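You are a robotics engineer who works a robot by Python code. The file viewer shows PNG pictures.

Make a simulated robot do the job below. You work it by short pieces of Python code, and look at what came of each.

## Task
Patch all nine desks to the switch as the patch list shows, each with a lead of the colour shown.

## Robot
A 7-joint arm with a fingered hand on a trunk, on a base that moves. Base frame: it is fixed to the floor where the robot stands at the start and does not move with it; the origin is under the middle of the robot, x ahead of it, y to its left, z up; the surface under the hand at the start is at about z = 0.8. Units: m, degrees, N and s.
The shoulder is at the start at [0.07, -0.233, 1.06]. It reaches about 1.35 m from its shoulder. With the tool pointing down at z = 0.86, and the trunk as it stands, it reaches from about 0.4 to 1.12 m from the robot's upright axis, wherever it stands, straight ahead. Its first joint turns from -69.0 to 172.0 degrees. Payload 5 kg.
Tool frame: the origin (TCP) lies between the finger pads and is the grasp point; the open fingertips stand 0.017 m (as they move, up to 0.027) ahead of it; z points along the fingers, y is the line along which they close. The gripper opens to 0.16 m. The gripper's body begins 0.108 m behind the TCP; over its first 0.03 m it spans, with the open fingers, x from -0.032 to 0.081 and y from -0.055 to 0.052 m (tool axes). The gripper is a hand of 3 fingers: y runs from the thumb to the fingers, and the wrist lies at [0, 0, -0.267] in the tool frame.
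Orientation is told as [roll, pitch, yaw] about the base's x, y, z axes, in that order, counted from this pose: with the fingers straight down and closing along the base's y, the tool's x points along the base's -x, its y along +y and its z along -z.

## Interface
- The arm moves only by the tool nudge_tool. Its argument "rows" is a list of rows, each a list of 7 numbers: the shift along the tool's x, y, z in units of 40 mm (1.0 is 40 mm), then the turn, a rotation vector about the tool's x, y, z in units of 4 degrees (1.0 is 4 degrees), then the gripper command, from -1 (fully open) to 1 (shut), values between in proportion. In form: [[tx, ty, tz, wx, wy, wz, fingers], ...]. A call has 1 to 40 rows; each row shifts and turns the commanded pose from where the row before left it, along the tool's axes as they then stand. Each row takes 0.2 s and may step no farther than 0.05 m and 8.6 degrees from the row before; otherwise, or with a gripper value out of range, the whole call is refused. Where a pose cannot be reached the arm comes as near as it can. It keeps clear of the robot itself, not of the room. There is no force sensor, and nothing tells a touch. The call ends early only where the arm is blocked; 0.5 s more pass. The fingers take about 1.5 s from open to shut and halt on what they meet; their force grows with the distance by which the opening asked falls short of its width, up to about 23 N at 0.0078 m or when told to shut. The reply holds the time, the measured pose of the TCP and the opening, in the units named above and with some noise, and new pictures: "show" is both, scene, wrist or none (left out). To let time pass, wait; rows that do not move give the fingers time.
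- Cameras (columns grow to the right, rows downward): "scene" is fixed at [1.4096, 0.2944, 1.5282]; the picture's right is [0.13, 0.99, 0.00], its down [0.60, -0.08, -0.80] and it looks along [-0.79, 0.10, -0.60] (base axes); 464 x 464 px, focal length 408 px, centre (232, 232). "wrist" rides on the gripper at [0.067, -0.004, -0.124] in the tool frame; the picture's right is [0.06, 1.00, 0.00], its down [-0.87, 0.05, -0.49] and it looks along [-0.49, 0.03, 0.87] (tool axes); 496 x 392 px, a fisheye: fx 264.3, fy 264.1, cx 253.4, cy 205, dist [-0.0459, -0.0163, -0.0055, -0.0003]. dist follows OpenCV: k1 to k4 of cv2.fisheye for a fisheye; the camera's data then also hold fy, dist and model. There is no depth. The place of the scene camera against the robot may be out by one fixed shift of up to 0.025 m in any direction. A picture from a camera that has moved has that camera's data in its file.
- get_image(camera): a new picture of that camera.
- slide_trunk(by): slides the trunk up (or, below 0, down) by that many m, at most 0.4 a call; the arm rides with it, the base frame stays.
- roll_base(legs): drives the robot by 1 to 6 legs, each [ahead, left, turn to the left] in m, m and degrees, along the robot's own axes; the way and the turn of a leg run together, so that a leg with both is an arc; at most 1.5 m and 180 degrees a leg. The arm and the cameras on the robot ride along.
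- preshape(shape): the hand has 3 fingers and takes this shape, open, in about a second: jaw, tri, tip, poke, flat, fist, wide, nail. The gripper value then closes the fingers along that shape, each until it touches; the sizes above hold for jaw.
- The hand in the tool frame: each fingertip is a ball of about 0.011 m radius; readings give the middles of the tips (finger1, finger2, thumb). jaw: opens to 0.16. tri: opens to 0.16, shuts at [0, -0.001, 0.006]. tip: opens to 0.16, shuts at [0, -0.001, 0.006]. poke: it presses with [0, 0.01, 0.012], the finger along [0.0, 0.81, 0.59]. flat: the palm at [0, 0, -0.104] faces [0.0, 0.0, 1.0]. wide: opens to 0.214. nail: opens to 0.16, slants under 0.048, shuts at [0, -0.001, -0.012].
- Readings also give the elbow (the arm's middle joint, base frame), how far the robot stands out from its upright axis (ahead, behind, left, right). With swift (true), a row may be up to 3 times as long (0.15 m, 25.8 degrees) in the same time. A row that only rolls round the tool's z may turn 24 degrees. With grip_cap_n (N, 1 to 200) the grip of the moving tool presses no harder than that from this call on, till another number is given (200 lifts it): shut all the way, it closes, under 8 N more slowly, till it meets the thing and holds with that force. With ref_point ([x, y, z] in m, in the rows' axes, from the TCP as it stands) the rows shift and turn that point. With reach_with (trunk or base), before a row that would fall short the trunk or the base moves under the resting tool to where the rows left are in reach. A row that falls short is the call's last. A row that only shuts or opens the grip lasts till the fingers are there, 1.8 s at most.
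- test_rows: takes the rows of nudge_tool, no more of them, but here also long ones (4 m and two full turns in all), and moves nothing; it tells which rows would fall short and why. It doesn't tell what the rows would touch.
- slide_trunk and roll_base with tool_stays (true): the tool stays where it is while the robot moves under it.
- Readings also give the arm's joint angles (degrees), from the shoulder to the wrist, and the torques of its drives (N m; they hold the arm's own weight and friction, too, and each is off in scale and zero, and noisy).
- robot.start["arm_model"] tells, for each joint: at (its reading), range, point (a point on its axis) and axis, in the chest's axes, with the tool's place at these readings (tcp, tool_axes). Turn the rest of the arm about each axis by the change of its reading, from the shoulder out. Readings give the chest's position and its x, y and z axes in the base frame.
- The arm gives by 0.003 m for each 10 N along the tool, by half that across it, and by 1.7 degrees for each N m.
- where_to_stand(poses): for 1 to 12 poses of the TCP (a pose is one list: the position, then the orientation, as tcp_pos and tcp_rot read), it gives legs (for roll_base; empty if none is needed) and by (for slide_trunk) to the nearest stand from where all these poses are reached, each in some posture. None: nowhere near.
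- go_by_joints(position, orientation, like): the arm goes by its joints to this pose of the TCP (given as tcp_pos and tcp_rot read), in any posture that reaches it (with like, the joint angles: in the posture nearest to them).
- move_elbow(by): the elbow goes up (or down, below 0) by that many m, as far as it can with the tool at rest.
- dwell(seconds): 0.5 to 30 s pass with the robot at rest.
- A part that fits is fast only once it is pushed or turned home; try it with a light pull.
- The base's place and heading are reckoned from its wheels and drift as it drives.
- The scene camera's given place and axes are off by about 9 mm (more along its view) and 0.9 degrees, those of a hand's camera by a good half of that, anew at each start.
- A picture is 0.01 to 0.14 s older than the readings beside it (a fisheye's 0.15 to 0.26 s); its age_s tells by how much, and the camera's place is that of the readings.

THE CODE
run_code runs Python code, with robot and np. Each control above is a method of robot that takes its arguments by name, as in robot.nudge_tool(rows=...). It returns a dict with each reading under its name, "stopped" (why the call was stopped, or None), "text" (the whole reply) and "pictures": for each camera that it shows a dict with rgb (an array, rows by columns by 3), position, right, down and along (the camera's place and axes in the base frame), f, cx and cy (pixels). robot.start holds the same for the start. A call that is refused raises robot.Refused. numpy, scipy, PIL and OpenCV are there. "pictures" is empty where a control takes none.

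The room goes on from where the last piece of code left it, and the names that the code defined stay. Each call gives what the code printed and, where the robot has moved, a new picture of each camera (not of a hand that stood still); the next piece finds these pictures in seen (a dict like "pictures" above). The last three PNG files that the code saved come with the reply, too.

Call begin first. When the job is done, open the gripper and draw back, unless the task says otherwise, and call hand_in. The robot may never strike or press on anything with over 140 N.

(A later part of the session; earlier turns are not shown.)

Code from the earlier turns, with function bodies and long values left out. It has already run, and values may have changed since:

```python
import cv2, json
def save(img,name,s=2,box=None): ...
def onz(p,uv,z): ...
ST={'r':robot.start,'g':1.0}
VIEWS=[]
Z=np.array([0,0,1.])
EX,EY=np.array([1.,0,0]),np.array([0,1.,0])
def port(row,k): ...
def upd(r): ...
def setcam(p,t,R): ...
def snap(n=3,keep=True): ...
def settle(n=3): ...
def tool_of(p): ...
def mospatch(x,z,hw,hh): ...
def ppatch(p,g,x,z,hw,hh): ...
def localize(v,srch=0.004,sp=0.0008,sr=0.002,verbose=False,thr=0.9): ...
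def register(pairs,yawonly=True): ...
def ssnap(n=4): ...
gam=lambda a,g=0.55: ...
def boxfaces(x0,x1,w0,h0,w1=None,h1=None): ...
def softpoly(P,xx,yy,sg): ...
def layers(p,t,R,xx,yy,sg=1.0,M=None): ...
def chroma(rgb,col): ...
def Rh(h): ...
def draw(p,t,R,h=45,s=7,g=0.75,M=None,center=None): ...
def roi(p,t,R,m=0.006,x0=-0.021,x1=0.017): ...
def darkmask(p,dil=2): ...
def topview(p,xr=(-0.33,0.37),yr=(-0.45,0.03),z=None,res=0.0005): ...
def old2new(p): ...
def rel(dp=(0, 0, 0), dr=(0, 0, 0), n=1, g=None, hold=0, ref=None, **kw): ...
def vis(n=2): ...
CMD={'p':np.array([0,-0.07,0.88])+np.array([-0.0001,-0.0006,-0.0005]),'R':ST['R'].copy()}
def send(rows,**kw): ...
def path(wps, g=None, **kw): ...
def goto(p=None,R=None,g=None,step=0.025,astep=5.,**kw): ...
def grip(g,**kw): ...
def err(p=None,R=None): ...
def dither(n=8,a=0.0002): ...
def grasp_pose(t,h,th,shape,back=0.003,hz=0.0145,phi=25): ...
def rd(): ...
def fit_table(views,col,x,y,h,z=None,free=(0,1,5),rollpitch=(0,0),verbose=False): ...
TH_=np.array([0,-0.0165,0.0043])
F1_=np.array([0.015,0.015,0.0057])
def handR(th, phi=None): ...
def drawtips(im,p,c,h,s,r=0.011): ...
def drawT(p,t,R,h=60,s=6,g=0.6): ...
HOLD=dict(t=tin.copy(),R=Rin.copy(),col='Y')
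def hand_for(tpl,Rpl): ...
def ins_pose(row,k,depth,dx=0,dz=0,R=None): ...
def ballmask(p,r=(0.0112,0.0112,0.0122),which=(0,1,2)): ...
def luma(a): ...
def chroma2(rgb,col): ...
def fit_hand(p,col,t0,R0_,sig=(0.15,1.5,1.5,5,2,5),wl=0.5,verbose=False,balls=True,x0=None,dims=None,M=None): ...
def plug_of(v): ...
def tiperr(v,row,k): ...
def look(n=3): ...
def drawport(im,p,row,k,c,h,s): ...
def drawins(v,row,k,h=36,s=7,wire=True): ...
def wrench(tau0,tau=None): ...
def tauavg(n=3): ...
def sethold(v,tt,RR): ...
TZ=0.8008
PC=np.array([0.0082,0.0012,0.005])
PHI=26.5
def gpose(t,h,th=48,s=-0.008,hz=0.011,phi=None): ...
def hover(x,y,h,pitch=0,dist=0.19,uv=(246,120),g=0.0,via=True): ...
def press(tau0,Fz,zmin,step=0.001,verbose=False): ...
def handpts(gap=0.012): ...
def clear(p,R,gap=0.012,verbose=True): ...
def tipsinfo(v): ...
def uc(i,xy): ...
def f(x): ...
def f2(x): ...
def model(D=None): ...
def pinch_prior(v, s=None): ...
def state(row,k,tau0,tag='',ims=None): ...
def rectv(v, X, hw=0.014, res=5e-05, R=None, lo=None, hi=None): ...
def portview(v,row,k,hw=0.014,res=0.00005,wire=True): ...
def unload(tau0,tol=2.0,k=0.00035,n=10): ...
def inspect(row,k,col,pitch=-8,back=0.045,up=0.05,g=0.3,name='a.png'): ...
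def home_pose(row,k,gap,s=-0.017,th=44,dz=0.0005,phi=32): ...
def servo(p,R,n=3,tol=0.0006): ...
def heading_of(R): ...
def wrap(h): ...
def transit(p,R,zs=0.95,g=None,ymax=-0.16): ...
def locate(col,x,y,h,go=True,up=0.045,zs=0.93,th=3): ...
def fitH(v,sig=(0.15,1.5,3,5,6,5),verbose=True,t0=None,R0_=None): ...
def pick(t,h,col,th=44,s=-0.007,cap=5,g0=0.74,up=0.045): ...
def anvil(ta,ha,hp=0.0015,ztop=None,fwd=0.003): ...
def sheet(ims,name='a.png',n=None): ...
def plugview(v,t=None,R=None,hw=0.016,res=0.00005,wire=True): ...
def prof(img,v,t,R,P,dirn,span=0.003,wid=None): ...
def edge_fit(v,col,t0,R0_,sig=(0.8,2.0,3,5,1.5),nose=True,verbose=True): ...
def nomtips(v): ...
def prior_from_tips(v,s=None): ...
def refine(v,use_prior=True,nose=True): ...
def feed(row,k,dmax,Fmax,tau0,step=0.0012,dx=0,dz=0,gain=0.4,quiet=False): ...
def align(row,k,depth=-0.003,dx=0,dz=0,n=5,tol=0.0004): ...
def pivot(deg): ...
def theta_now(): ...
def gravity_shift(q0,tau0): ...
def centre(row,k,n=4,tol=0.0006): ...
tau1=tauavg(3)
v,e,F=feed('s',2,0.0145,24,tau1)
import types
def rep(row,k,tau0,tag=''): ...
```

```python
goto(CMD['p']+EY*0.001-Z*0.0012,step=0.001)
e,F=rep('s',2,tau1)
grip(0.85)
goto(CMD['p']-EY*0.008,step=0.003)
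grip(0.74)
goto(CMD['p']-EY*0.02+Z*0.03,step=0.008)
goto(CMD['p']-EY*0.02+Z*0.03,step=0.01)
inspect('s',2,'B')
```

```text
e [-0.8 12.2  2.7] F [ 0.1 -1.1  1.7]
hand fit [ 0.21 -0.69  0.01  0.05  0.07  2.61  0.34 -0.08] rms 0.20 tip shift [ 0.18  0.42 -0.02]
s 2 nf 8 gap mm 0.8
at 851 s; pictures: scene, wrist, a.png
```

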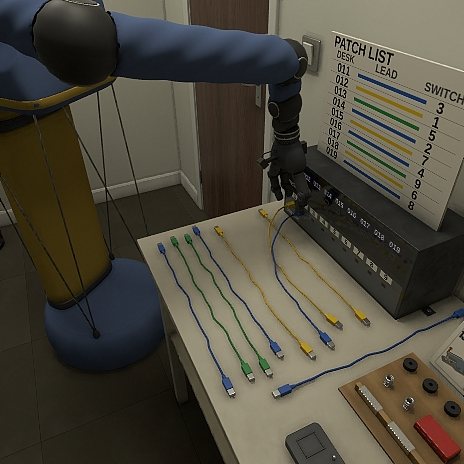

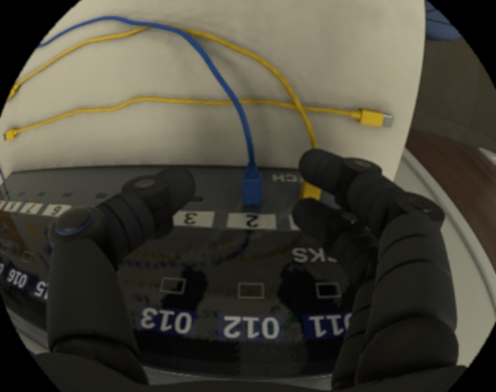

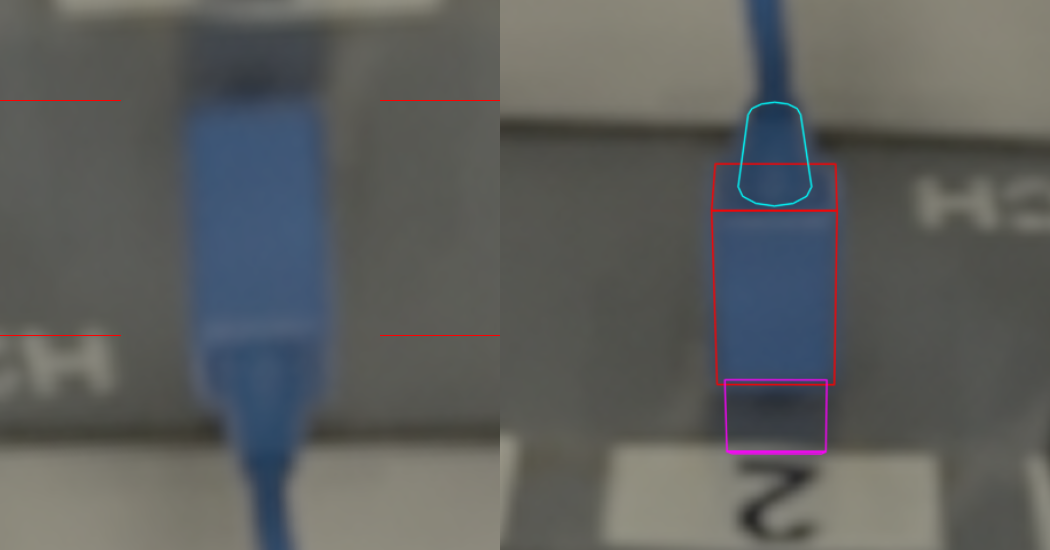

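```python
ta,ha,v,im1=locate('Y',-0.2235,-0.2197,180,go=True)
t,h,v,im2=locate('B',-0.255,-0.277,180,go=True)
t3,h3,v3,im3=locate('G',-0.226,-0.31,180,go=False)
sheet([im1,im2,im3])
tv=topview(v,(-0.33,-0.05),(-0.43,-0.12),res=0.0004)
save(tv,'b.png',1)
```

```text
plug Y [-0.224  -0.2201  0.8057] h 179.6 rms 0.042 rp [0. 0.]
plug B [-0.2529 -0.2771  0.8057] h 179.8 rms 0.039 rp [0. 0.]
plug G [-0.2262 -0.3114  0.8057] h 179.4 rms 0.035 rp [0. 0.]
at 862 s; pictures: scene, wrist, a.png, b.png
```

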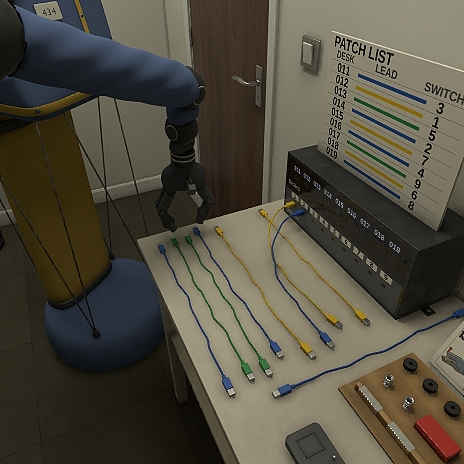

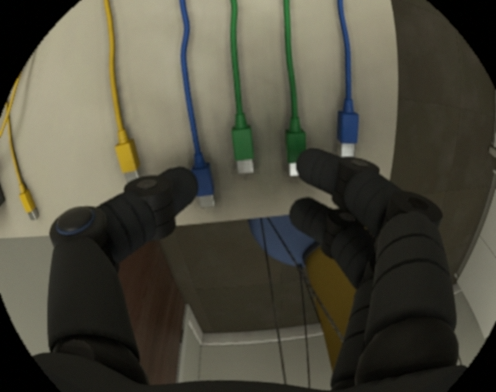

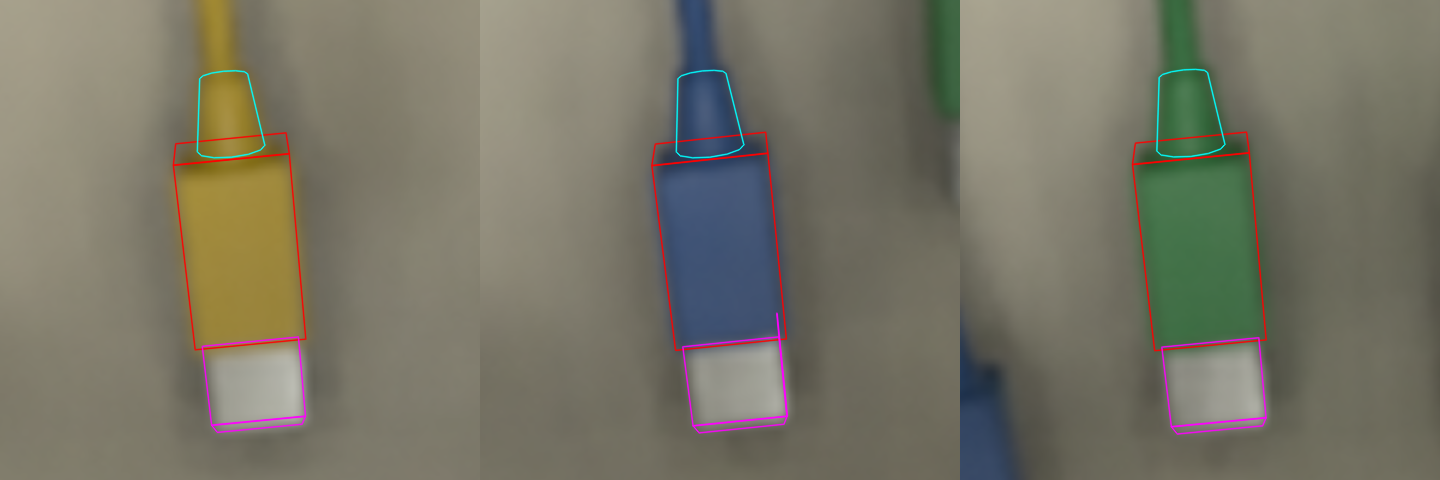

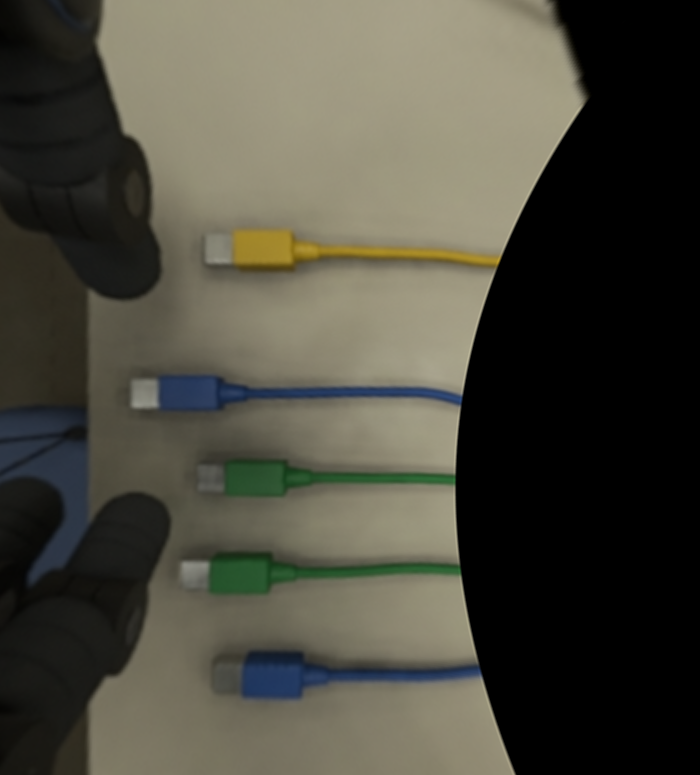

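```python
def tips_at(g):
    f=(1-g)/2
    return np.array([[0.015,0.011+0.08*f,0.006],[-0.015,0.011+0.08*f,0.006],[0,-0.012-0.08*f,0.005]])
pg,Rg=gpose(t,h,44,-0.007)
print(PHI,PC,F1_,TH_)
for g in (0.74,0.78,0.8):
    print(g,np.round((pg+tips_at(g)@Rg.T-t)@Rh(h)*1000,1))
print(t,t3)
```

```text
26.5 [0.0082 0.0012 0.005 ] [0.015  0.015  0.0057] [ 0.     -0.0165  0.0043]
0.74 [[ -4.8  21.1   8. ]
 [ 14.9   7.8  26.3]
 [ -8.6 -24.8   3.2]]
0.78 [[ -5.3  19.7   7.5]
 [ 14.4   6.3  25.8]
 [ -8.1 -23.3   3.7]]
0.8 [[ -5.5  19.    7.2]
 [ 14.2   5.6  25.5]
 [ -7.9 -22.6   4. ]]
[-0.2529 -0.2771  0.8057] [-0.2262 -0.3114  0.8057]
at 862 s; pictures: none, as the robot has not moved
```

```python
ims=pick(t,h,'B',g0=0.78)
ims+=anvil(ta,ha)
sheet(ims)
```

```text
hand fit [-0.06 -0.57  0.23 -0.19  0.24  0.61  2.49 -1.73] rms 0.32 tip shift [-0.06 -0.31  0.13]
touch 5.3 pressed 4.3 [  0.8   0.7 -11. ]
hand fit [-0.08  0.93  0.44 -2.95  0.33  2.55  3.37 -2.17] rms 0.36 tip shift [-0.1   2.02  0.28]
hand fit [-0.03 -0.65 -0.81 -0.2  -0.37 -2.13  2.11 -1.39] rms 0.39 tip shift [-0.05 -1.56 -0.65]
tips in plug frame [[-8.8, 14.9, 8.5], [6.4, -6.4, 24.6], [-9.9, -17.8, 7.6]] gap 0.0044
(9.3 -0.1 32.8) (8.0 -0.7 32.8) (7.5 0.1 32.8) (5.2 -0.3 32.8) (5.2 0.0 32.8) (4.5 -0.1 32.8) (2.1 -0.5 32.6) (2.2 -3.1 32.6) (1.9 -4.1 32.6) (1.8 -4.2 32.6) (1.2 -4.3 32.6) (-0.9 -1.9 31.5) (-2.9 -2.7 31.8) (-3.1 -5.6 30.7) (-3.1 -5.3 30.7) (-3.4 -8.3 30.7) 
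hand fit [-0.01  0.46  1.67 -3.17 -1.9  -2.08  0.87 -6.49] rms 0.29 tip shift [-0.04 -0.4   2.5 ]
tips in plug frame [[-9.6, 13.2, 2.8], [5.0, -11.6, 16.2], [-9.2, -16.9, 3.2]] gap 0.0018
at 919 s; pictures: scene, wrist, a.png
```

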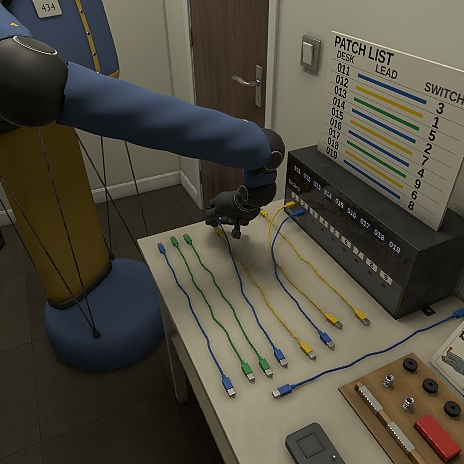

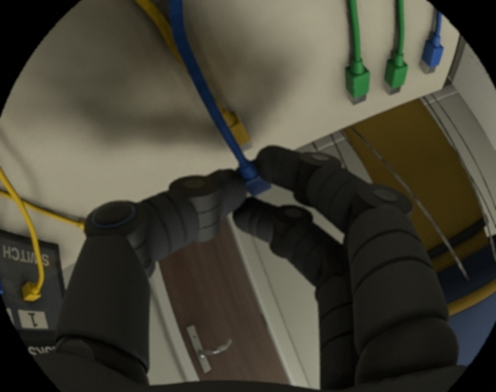

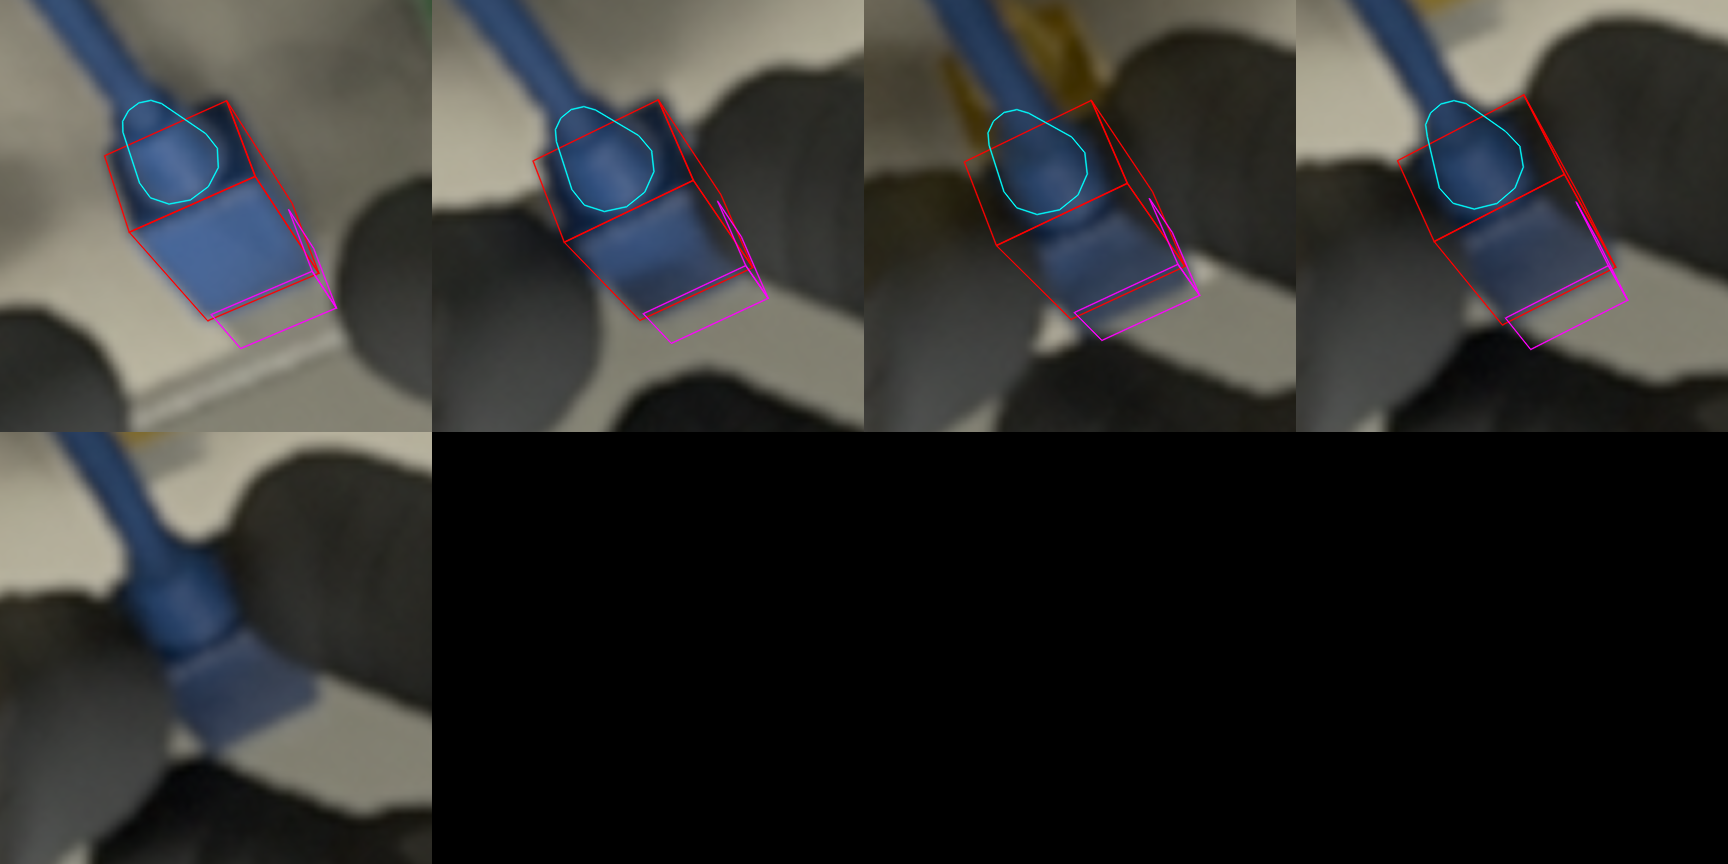

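```python
def plugnow():
    return CMD['p']+CMD['R']@HOLD['t'], CMD['R']@HOLD['R']
def carry(row,k,mid=None,step=0.008,astep=2.5,zl=0.865):
    tp,Rp=plugnow(); h0=wrap(np.degrees(np.arctan2(Rp[1,0],Rp[0,0])))
    P=port(row,k); wps=[]
    a=tp.copy(); a[2]=max(zl,tp[2])
    wps.append(hand_for(a,Rh(h0)))
    for m in (mid or []):
        wps.append(hand_for(np.array(m[:3]),Rh(m[3])))
    wps.append(hand_for(np.array([P[0],-0.085,P[2]+0.004]),Rh(90)))
    wps.append(ins_pose(row,k,-0.02))
    wps.append(ins_pose(row,k,-0.004))
    for p_,R_ in wps:
        clear(p_,R_,verbose=False)
    path([(p_,R_,step,astep) for p_,R_ in wps[:-1]]+[(wps[-1][0],wps[-1][1],0.004,2.5)])
    if ST['bad']: raise RuntimeError('carry fell short')
HOLD['t'],HOLD['R']=prior_from_tips(VIEWS[-1])
tipsinfo(VIEWS[-1])
print(wrap(180),wrap(-10),wrap(200),wrap(-100))
carry('s',3,mid=[(-0.16,-0.15,0.868,135)])
v=look(16); refine(v); im1=plugview(v)
align('s',3)
v=look(12); refine(v); 
align('s',3)
v=look(12)
sheet([im1,plugview(v),drawins(v,'s',3)])
```

```text
tips in plug frame [[-9.5, 13.3, 2.8], [4.9, -11.6, 16.2], [-9.3, -16.8, 3.2]] gap 0.0018
180 -10 200 260
edge fit [ 0.62  0.2   2.05  2.65 -1.29] tip shift [-0.03  0.09 -0.94] fr-0.1 fr-0.1 fr-0.0 fr0.1 re-0.1 re0.0 re0.1 re0.0 re-0.1 re0.3 no-0.0
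tips in plug frame [[-10.2, 12.1, 1.5], [3.2, -11.8, 17.3], [-9.2, -16.9, 2.0]] gap 0.001
aligned 9 [0.2  0.93 0.09] [ 0.1  0.  -0. ]
edge fit [ 0.58 -0.1   0.86  0.48 -0.98] tip shift [-0.    0.16 -0.31] fr-0.1 fr0.0 fr0.0 fr0.1 re0.0 re0.1 re0.0 re-0.1 re-0.1 re0.3 no-0.0
tips in plug frame [[-10.1, 12.2, 1.2], [3.0, -11.3, 17.8], [-9.3, -16.8, 2.6]] gap 0.0009
aligned 8 [-0.36  0.7   0.18] [ 0.   0.  -0.1]
Traceback (most recent call last):
  File "code91", line 26, in <module>
    sheet([im1,plugview(v),drawins(v,'s',3)])
    ~~~~~^^^^^^^^^^^^^^^^^^^^^^^^^^^^^^^^^^^^
  File "code77", line 39, in sheet
    save(np.vstack([np.hstack(ims[i:i+n]) for i in range(0,len(ims),n)]),name,1)
                    ~~~~~~~~~^^^^^^^^^^^^
ValueError: all the input array dimensions except for the concatenation axis must match exactly, but along dimension 0, the array at index 0 has size 640 and the array at index 2 has size 504
at 937 s; pictures: scene, wrist
```

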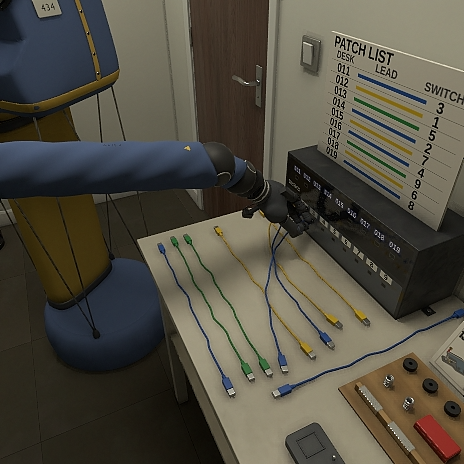

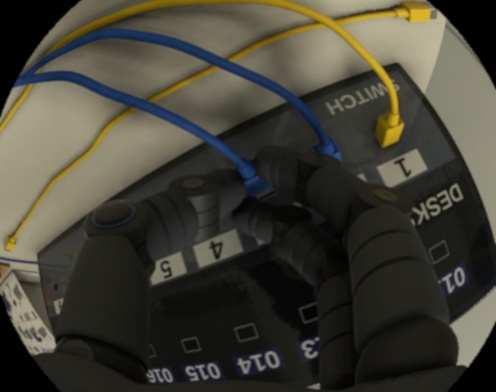

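```python
from PIL import Image
def sheet(ims,name='a.png',n=None,H=None):
    ims=[np.ascontiguousarray(i).astype(np.uint8) for i in ims]
    H=H or min(480,max(i.shape[0] for i in ims))
    ims=[cv2.resize(i,(int(i.shape[1]*H/i.shape[0]),H),interpolation=cv2.INTER_AREA) for i in ims]
    rows=[[]];w=0
    for i in ims:
        if w+i.shape[1]>1940: rows.append([]);w=0
        rows[-1].append(i);w+=i.shape[1]
    rs=[np.hstack(r) for r in rows]; Wm=max(r.shape[1] for r in rs)
    rs=[np.pad(r,((0,0),(0,Wm-r.shape[1]),(0,0))) for r in rs]
    Image.fromarray(np.vstack(rs)).save(name)
sheet([im1,plugview(v),drawins(v,'s',3)],H=600)
```

```text
at 937 s; pictures: a.png
```

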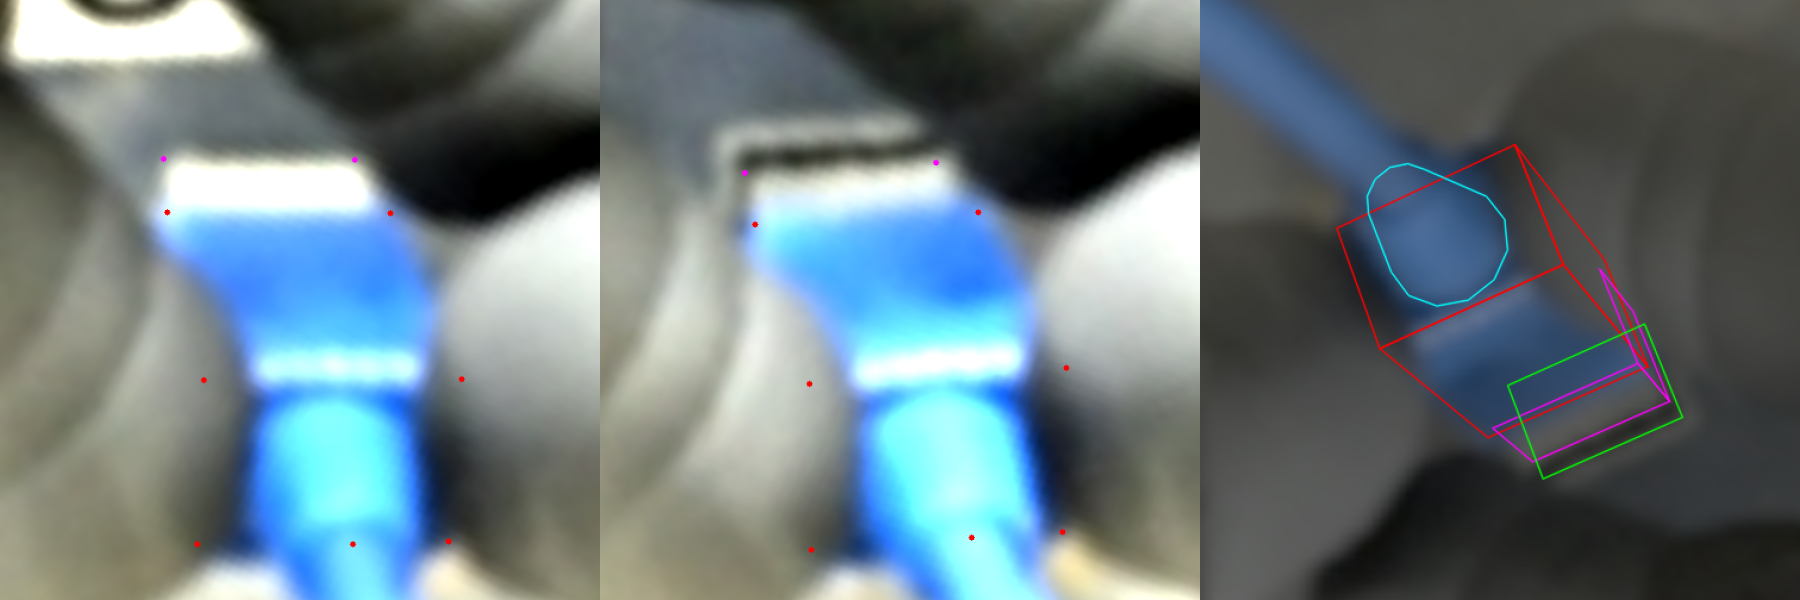

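```python
tau0=tauavg(3)
feed('s',3,0.0065,10,tau0)
v=look(8); sheet([plugview(v),drawins(v,'s',3)])
print(theta_now())
```

```text
feed (-0.2 -2.4 0.1|-0 -0 0) (0.3 -1.0 1.8|0 0 0) (-0.1 -0.4 0.4|-0 0 -0) (0.3 0.5 -0.4|0 2 -0) (0.4 1.0 0.1|-0 5 -1) (0.1 1.5 -0.2|-0 6 0) (-0.0 2.1 -0.4|-1 6 -1) (0.8 3.6 -0.5|-0 6 -1) (1.0 4.6 -0.9|0 9 -2) (0.6 4.9 0.0|-1 9 -1) (0.8 5.9 0.5|-0 10 -2)
44.78177966153242
at 953 s; pictures: scene, wrist, a.png
```

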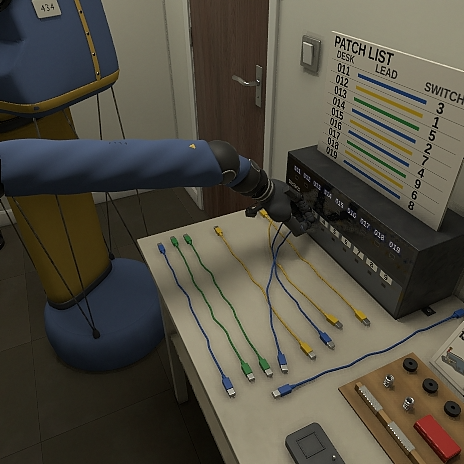

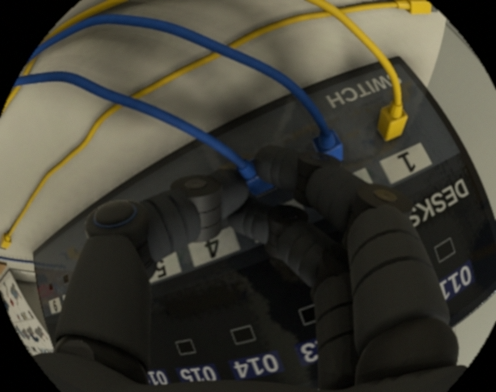

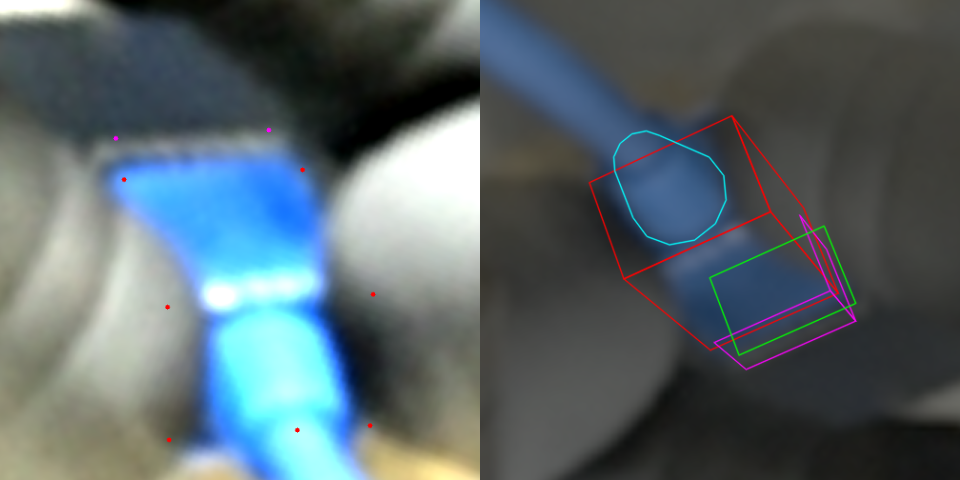

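```python
def backoff(row,k,tau0,Ft=2.0,n=10):
    for i in range(n):
        F=wrench(tau0,tauavg(2))
        if F[1]<Ft: break
        goto(CMD['p']-EY*min(0.003,max(0.001,(F[1]-Ft)*0.00035)),step=0.001)
    print('backoff F',np.round(F,1)); return F
backoff('s',3,tau0,3)
pivot(17)
centre('s',3)
tau1=tauavg(3)
feed('s',3,0.0145,24,tau1)
v=look(8); sheet([plugview(v),drawins(v,'s',3)])
print(theta_now())
```

```text
backoff F [-0.1  0.2 -1.1]
centred 9 [0.6 4.1 0.3]
feed (0.5 4.2 0.3|0 0 -0) (0.9 5.0 -0.1|-0 3 0) (0.9 5.6 0.4|0 7 0) (0.9 5.7 0.3|0 7 0) (0.9 6.3 0.4|0 9 0) (1.0 6.7 -0.0|0 11 -1) (1.2 7.2 0.3|1 12 -0) (1.0 8.0 0.0|0 14 -1) (0.7 10.9 0.8|0 12 -1) (0.8 11.6 1.0|1 12 -0) (0.6 12.3 0.7|1 13 -1) (0.5 12.8 0.6|1 17 -2) (0.5 12.8 0.7|2 19 -2) (0.5 12.9 1.1|2 19 0) (0.4 13.0 1.0|1 21 -2) (0.5 13.3 0.8|2 26 -2)
61.781779661532354
at 985 s; pictures: scene, wrist, a.png
```

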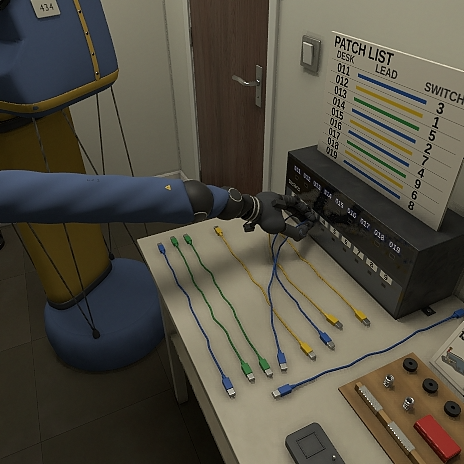

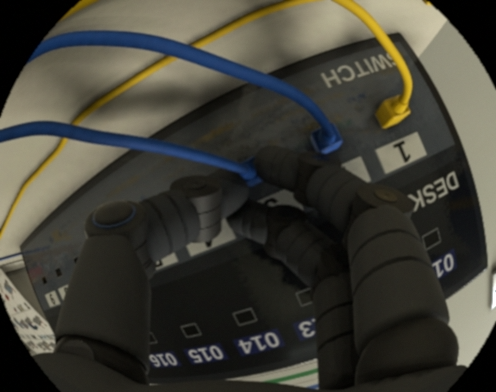

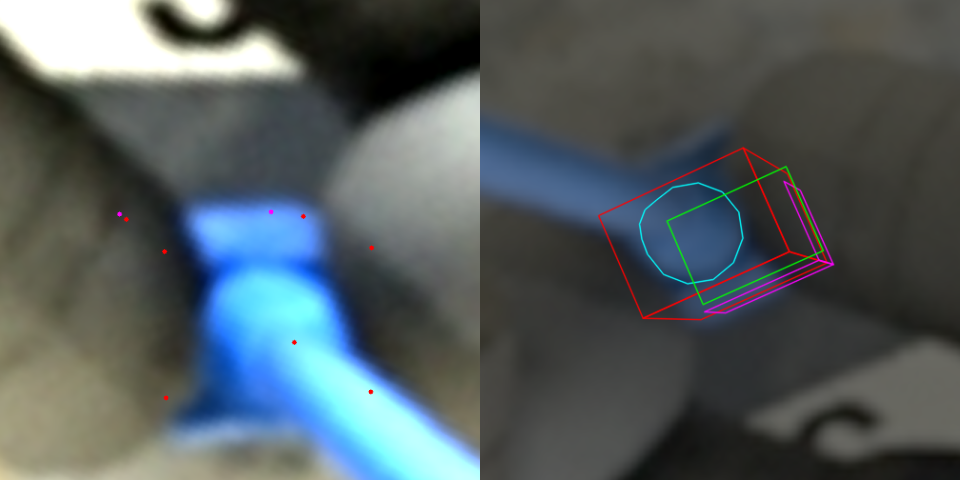

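```python
def release(row,k,tau1,pull=-2.0):
    log=[]
    for i in range(12):
        v=look(2); e,a=tiperr(v,row,k); F=wrench(tau1,tauavg(2))
        log.append('(%.1f %.1f %.1f|%.0f %.0f %.0f)'%(*(e*1000),*F))
        if F[1]<pull: break
        d=0.0028 if F[1]>10 else 0.0013
        c=-np.clip(np.array([0,0,e[2]-0.0007])*0.5,-0.0006,0.0006)
        goto(CMD['p']-EY*d+c,step=0.001)
    print('pull',' '.join(log))
    goto(CMD['p']+EY*0.001,step=0.001)
    grip(0.85)
    goto(CMD['p']-EY*0.008,step=0.003)
    grip(0.76)
    path([(CMD['p']-EY*0.012+Z*0.025,CMD['R'],0.008,3),(CMD['p']-EY*0.04+Z*0.06,CMD['R'],0.012,3)])
release('s',3,tau1)
inspect('s',3,'B')
```

```text
pull (0.6 13.4 0.7|2 27 -2) (0.3 13.2 1.0|0 20 0) (0.3 12.8 1.2|-0 14 -0) (0.2 12.4 1.5|-1 7 1) (0.3 12.3 1.5|-0 5 1) (0.1 11.3 1.6|1 1 -1) (1.0 10.9 0.9|1 -2 -1) (0.6 10.6 0.8|-1 -4 -1)
hand fit [ 0.81 -0.21  0.01 -0.34 -0.13  1.36  0.04 -0.03] rms 0.19 tip shift [0.8  0.37 0.06]
s 3 nf 8 gap mm 0.2
at 1012 s; pictures: scene, wrist, a.png
```

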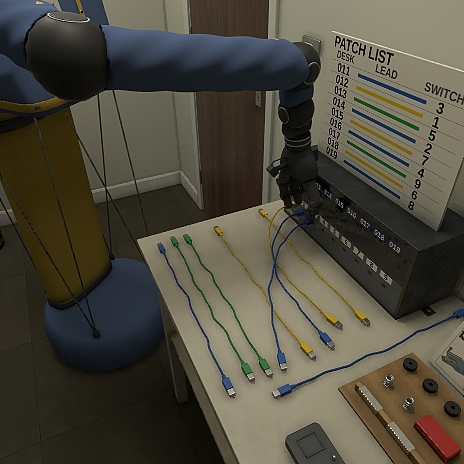

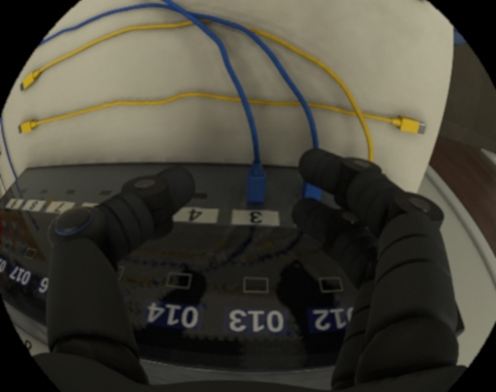

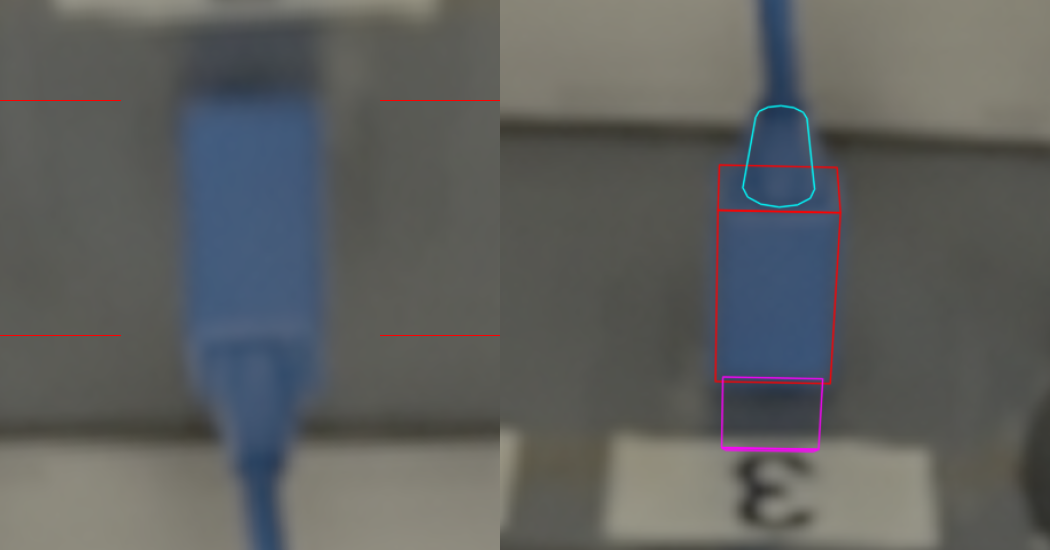

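```python
sp=ssnap(4)
for nm,uv in dict(L4b=(283,363),L5b=(309,353),L3b=(266,368),L6b=(327,340),L7b=(334,323),L8b=(362,320),L2b=(249,374),L1b=(229,388)).items():
    print(nm,np.round(onz(sp,uv,TZ+0.005),3))
ta,ha,v,im1=locate('Y',0.22,-0.219,0,go=True)
tv=topview(v,(0.05,0.35),(-0.43,-0.03),res=0.0005)
save(tv,'b.png',1); sheet([im1])
```

```text
L4b [[ 0.229 -0.279  0.806]]
L5b [[ 0.232 -0.22   0.806]]
L3b [[ 0.225 -0.314  0.806]]
L6b [[ 0.221 -0.168  0.806]]
L7b [[ 0.19  -0.128  0.806]]
L8b [[ 0.21  -0.069  0.806]]
L2b [[ 0.222 -0.35   0.806]]
L1b [[ 0.232 -0.397  0.806]]
plug Y [ 0.2203 -0.2207  0.8057] h 5.5 rms 0.046 rp [0. 0.]
at 1020 s; pictures: scene, wrist, b.png, a.png
```

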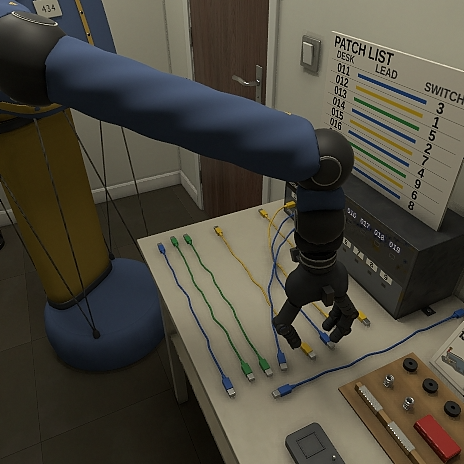

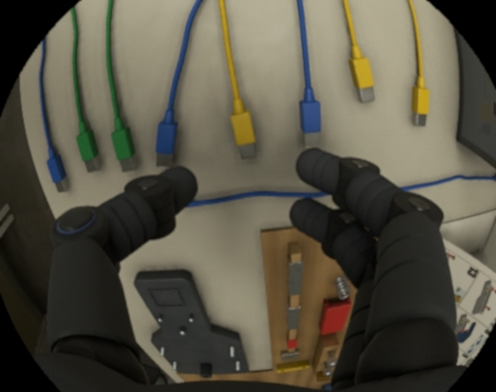

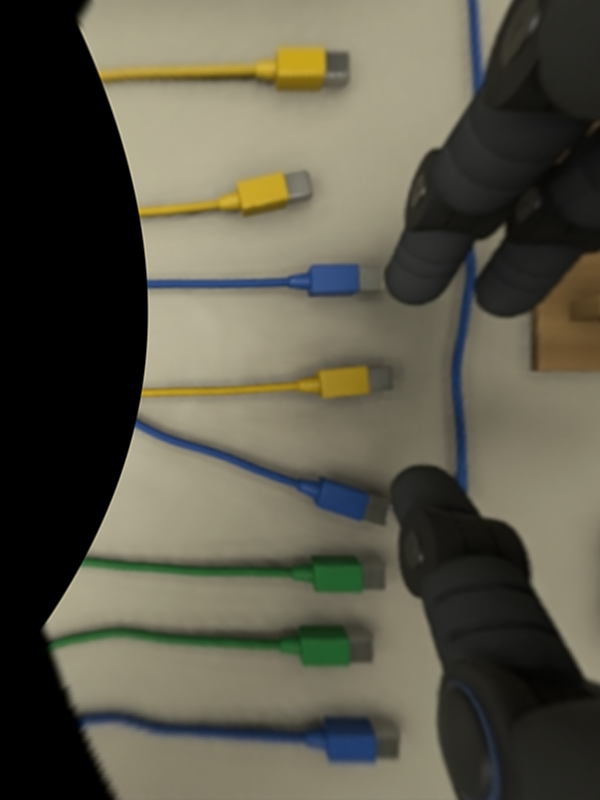

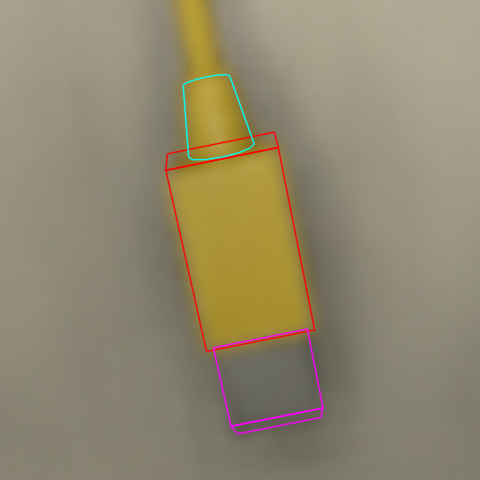

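```python
t,h,v,im2=locate('B',0.2215,-0.28,-17,go=True)
t3,h3,v3,im3=locate('G',0.219,-0.317,0,go=False)
def tipclear(t,h,others,g,s=-0.007):
    pg,Rg=gpose(t,h,44,s); T=pg+tips_at(g)@Rg.T
    T[:,2]+=TZ+0.012-T[2,2]
    out=[]
    for i,r in ((0,0.011),(2,0.012)):
        best=1
        for to,ho in others:
            q=(T[i]-to)@Rh(ho)
            for lo,hi in (((-0.01175,-0.0067,-0.0049),(0.0245,0.0067,0.0049)),((-0.022,-0.004,-0.004),(-0.01175,0.004,0.004)),((-0.08,-0.0023,-0.0049),(-0.022,0.0023,0.002))):
                d=np.linalg.norm(np.maximum(np.maximum(np.array(lo)-q,q-np.array(hi)),0))-r
                best=min(best,d)
        out.append(round(best*1000,1))
    return out
for g in (0.74,0.78,0.8): print(g,tipclear(t,h,[(t3,h3),(ta,ha)],g),tipclear(t,h,[(t,h)],g))
sheet([im2,im3])
```

```text
plug B [ 0.2192 -0.2778  0.8057] h -17.8 rms 0.035 rp [0. 0.]
plug G [ 0.2172 -0.3171  0.8057] h -0.5 rms 0.036 rp [0. 0.]
0.74 [np.float64(18.5), np.float64(-0.0)] [np.float64(5.1), np.float64(6.2)]
0.78 [np.float64(19.4), np.float64(1.0)] [np.float64(3.3), np.float64(4.8)]
0.8 [np.float64(19.8), np.float64(1.6)] [np.float64(2.4), np.float64(4.1)]
at 1025 s; pictures: scene, wrist, a.png
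```

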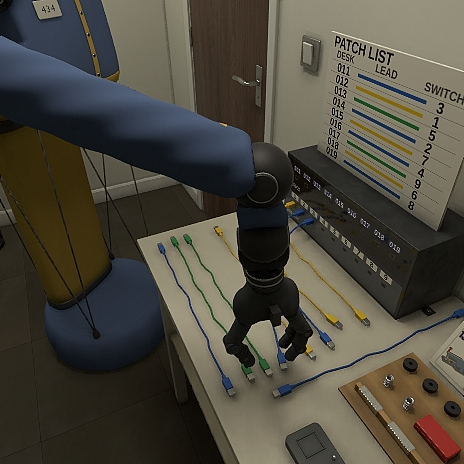

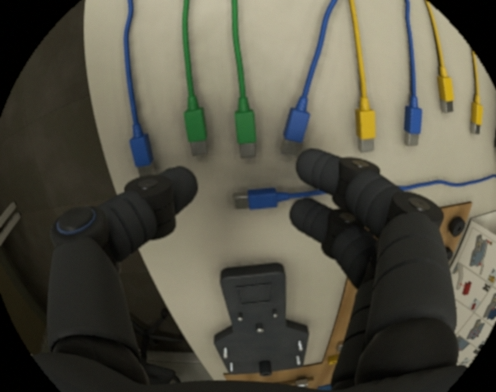

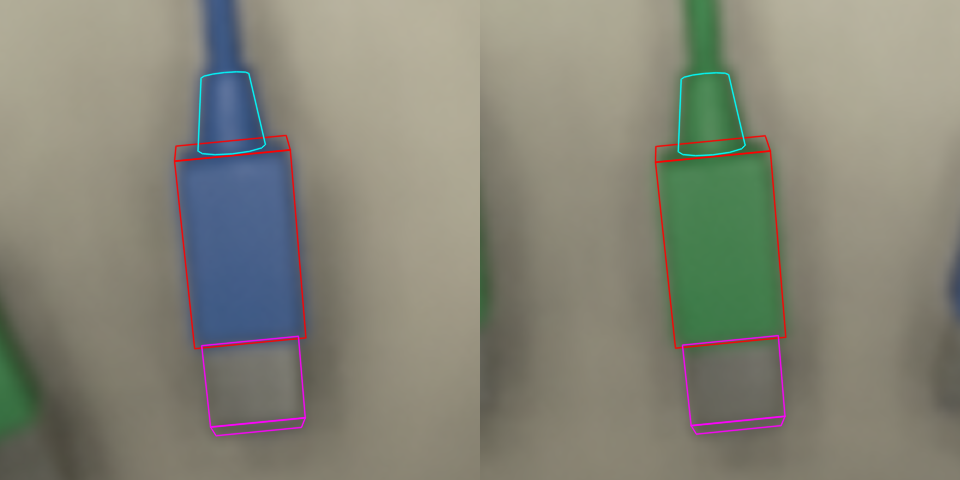

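```python
ims=pick(t,h,'B',g0=0.79)
ims+=anvil(ta,ha)
sheet(ims,H=380)
```

```text
hand fit [-0.06 -0.11  1.23  1.01 -0.28  0.7   3.42 -0.46] rms 0.35 tip shift [-0.06  0.19  1.35]
touch 6.8 pressed 5.1 [ 0.7  0.1 -0.7]
hand fit [ 0.07  0.28 -0.13 -9.18  3.15  3.57  4.51 -1.27] rms 0.33 tip shift [-0.01  1.69 -1.59]
hand fit [-0.16 -0.54 -4.01 -6.65 11.59  4.93  5.82  4.06] rms 0.43 tip shift [-0.74  1.26 -9.02]
tips in plug frame [[-5.8, 6.0, 12.8], [7.0, -16.0, 29.8], [-5.2, -16.0, 12.1]] gap 0.0
Traceback (most recent call last):
  File "code98", line 1, in <module>
    ims=pick(t,h,'B',g0=0.79)
  File "code77", line 19, in pick
    if np.linalg.norm(v['tips'][0]-v['tips'][2])<0.027: raise RuntimeError('nothing held')
                                                        ^^^^^^^^^^^^^^^^^^^^^^^^^^^^^^^^^^
RuntimeError: nothing held
at 1053 s; pictures: scene, wrist
```

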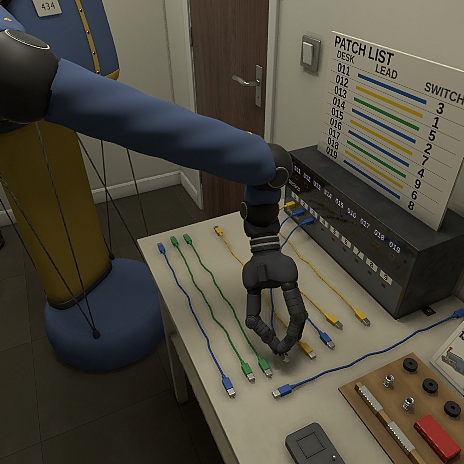

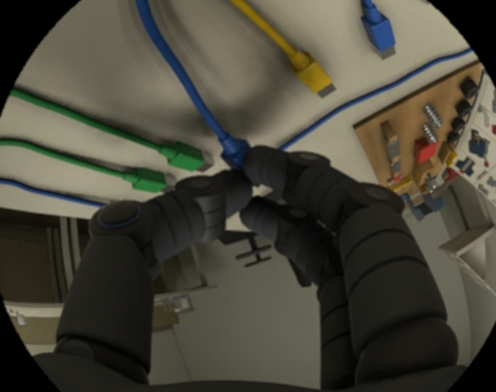

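```python
v0=VIEWS[-1]
print(ST['p'],CMD['p'])
grip(0.74,grip_cap_n=200)
goto(CMD['p']+Z*0.03,step=0.01)
t,h,v,im2=locate('B',0.2192,-0.2778,-17,go=True)
tv=topview(v,(0.12,0.30),(-0.40,-0.18),res=0.0003)
sheet([im2,tv],H=700)
```

```text
[ 0.2164 -0.2835  0.8532] [ 0.2109 -0.2794  0.842 ]
plug B [ 0.2216 -0.268   0.8057] h -17.2 rms 0.039 rp [0. 0.]
at 1060 s; pictures: scene, wrist, a.png
```

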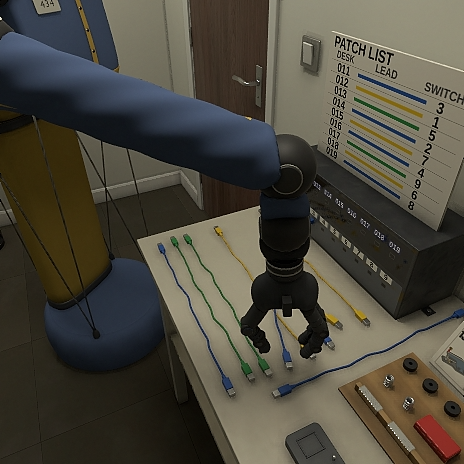

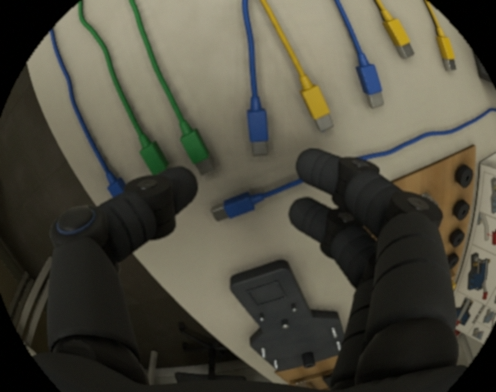

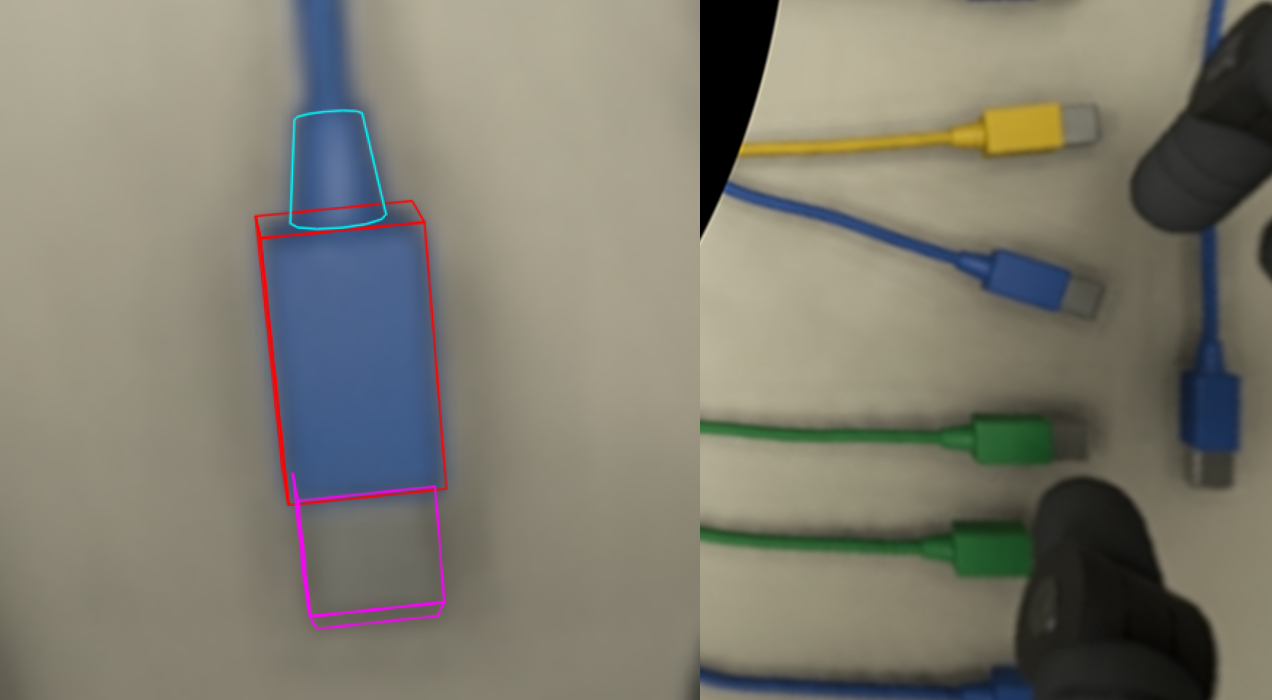

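```python
from scipy.spatial.transform import Rotation as Rot
def offs(n=4):
    dp=[];dr=[]
    for i in range(n):
        upd(robot.dwell(seconds=0.5))
        dp.append(ST['p']-CMD['p']); dr.append(Rot.from_matrix(ST['R']@CMD['R'].T).as_rotvec())
    return np.mean(dp,0),np.mean(dr,0)
dp,dr=offs()
print(dp*1000,np.degrees(dr), 'in tool',np.degrees(dr)@CMD['R'])
goto(CMD['p']+np.array([-0.15,0.03,0.06]),Rh(60)@Rh(heading_of(CMD['R'])).T@CMD['R'])
dp,dr=offs()
print(dp*1000,np.degrees(dr), 'in tool',np.degrees(dr)@CMD['R'])
v=look(3); print(v.get('nf'),tool_of(v)[0]-ST['p'],np.degrees(Rot.from_matrix(tool_of(v)[1]@ST['R'].T).as_rotvec()))
```

```text
[ 4.6773 -5.7953 11.4983] [ 0.8789 -0.0288 -0.7794] in tool [-0.7718  0.3067  0.8313]
[ 5.2788 -3.7302 10.5233] [ 1.0238 -0.1318 -0.7696] in tool [-0.3638 -0.9876  0.7417]
7 [0.0012 0.0006 0.0003] [0.0454 0.0167 0.0532]
at 1068 s; pictures: scene, wrist
```

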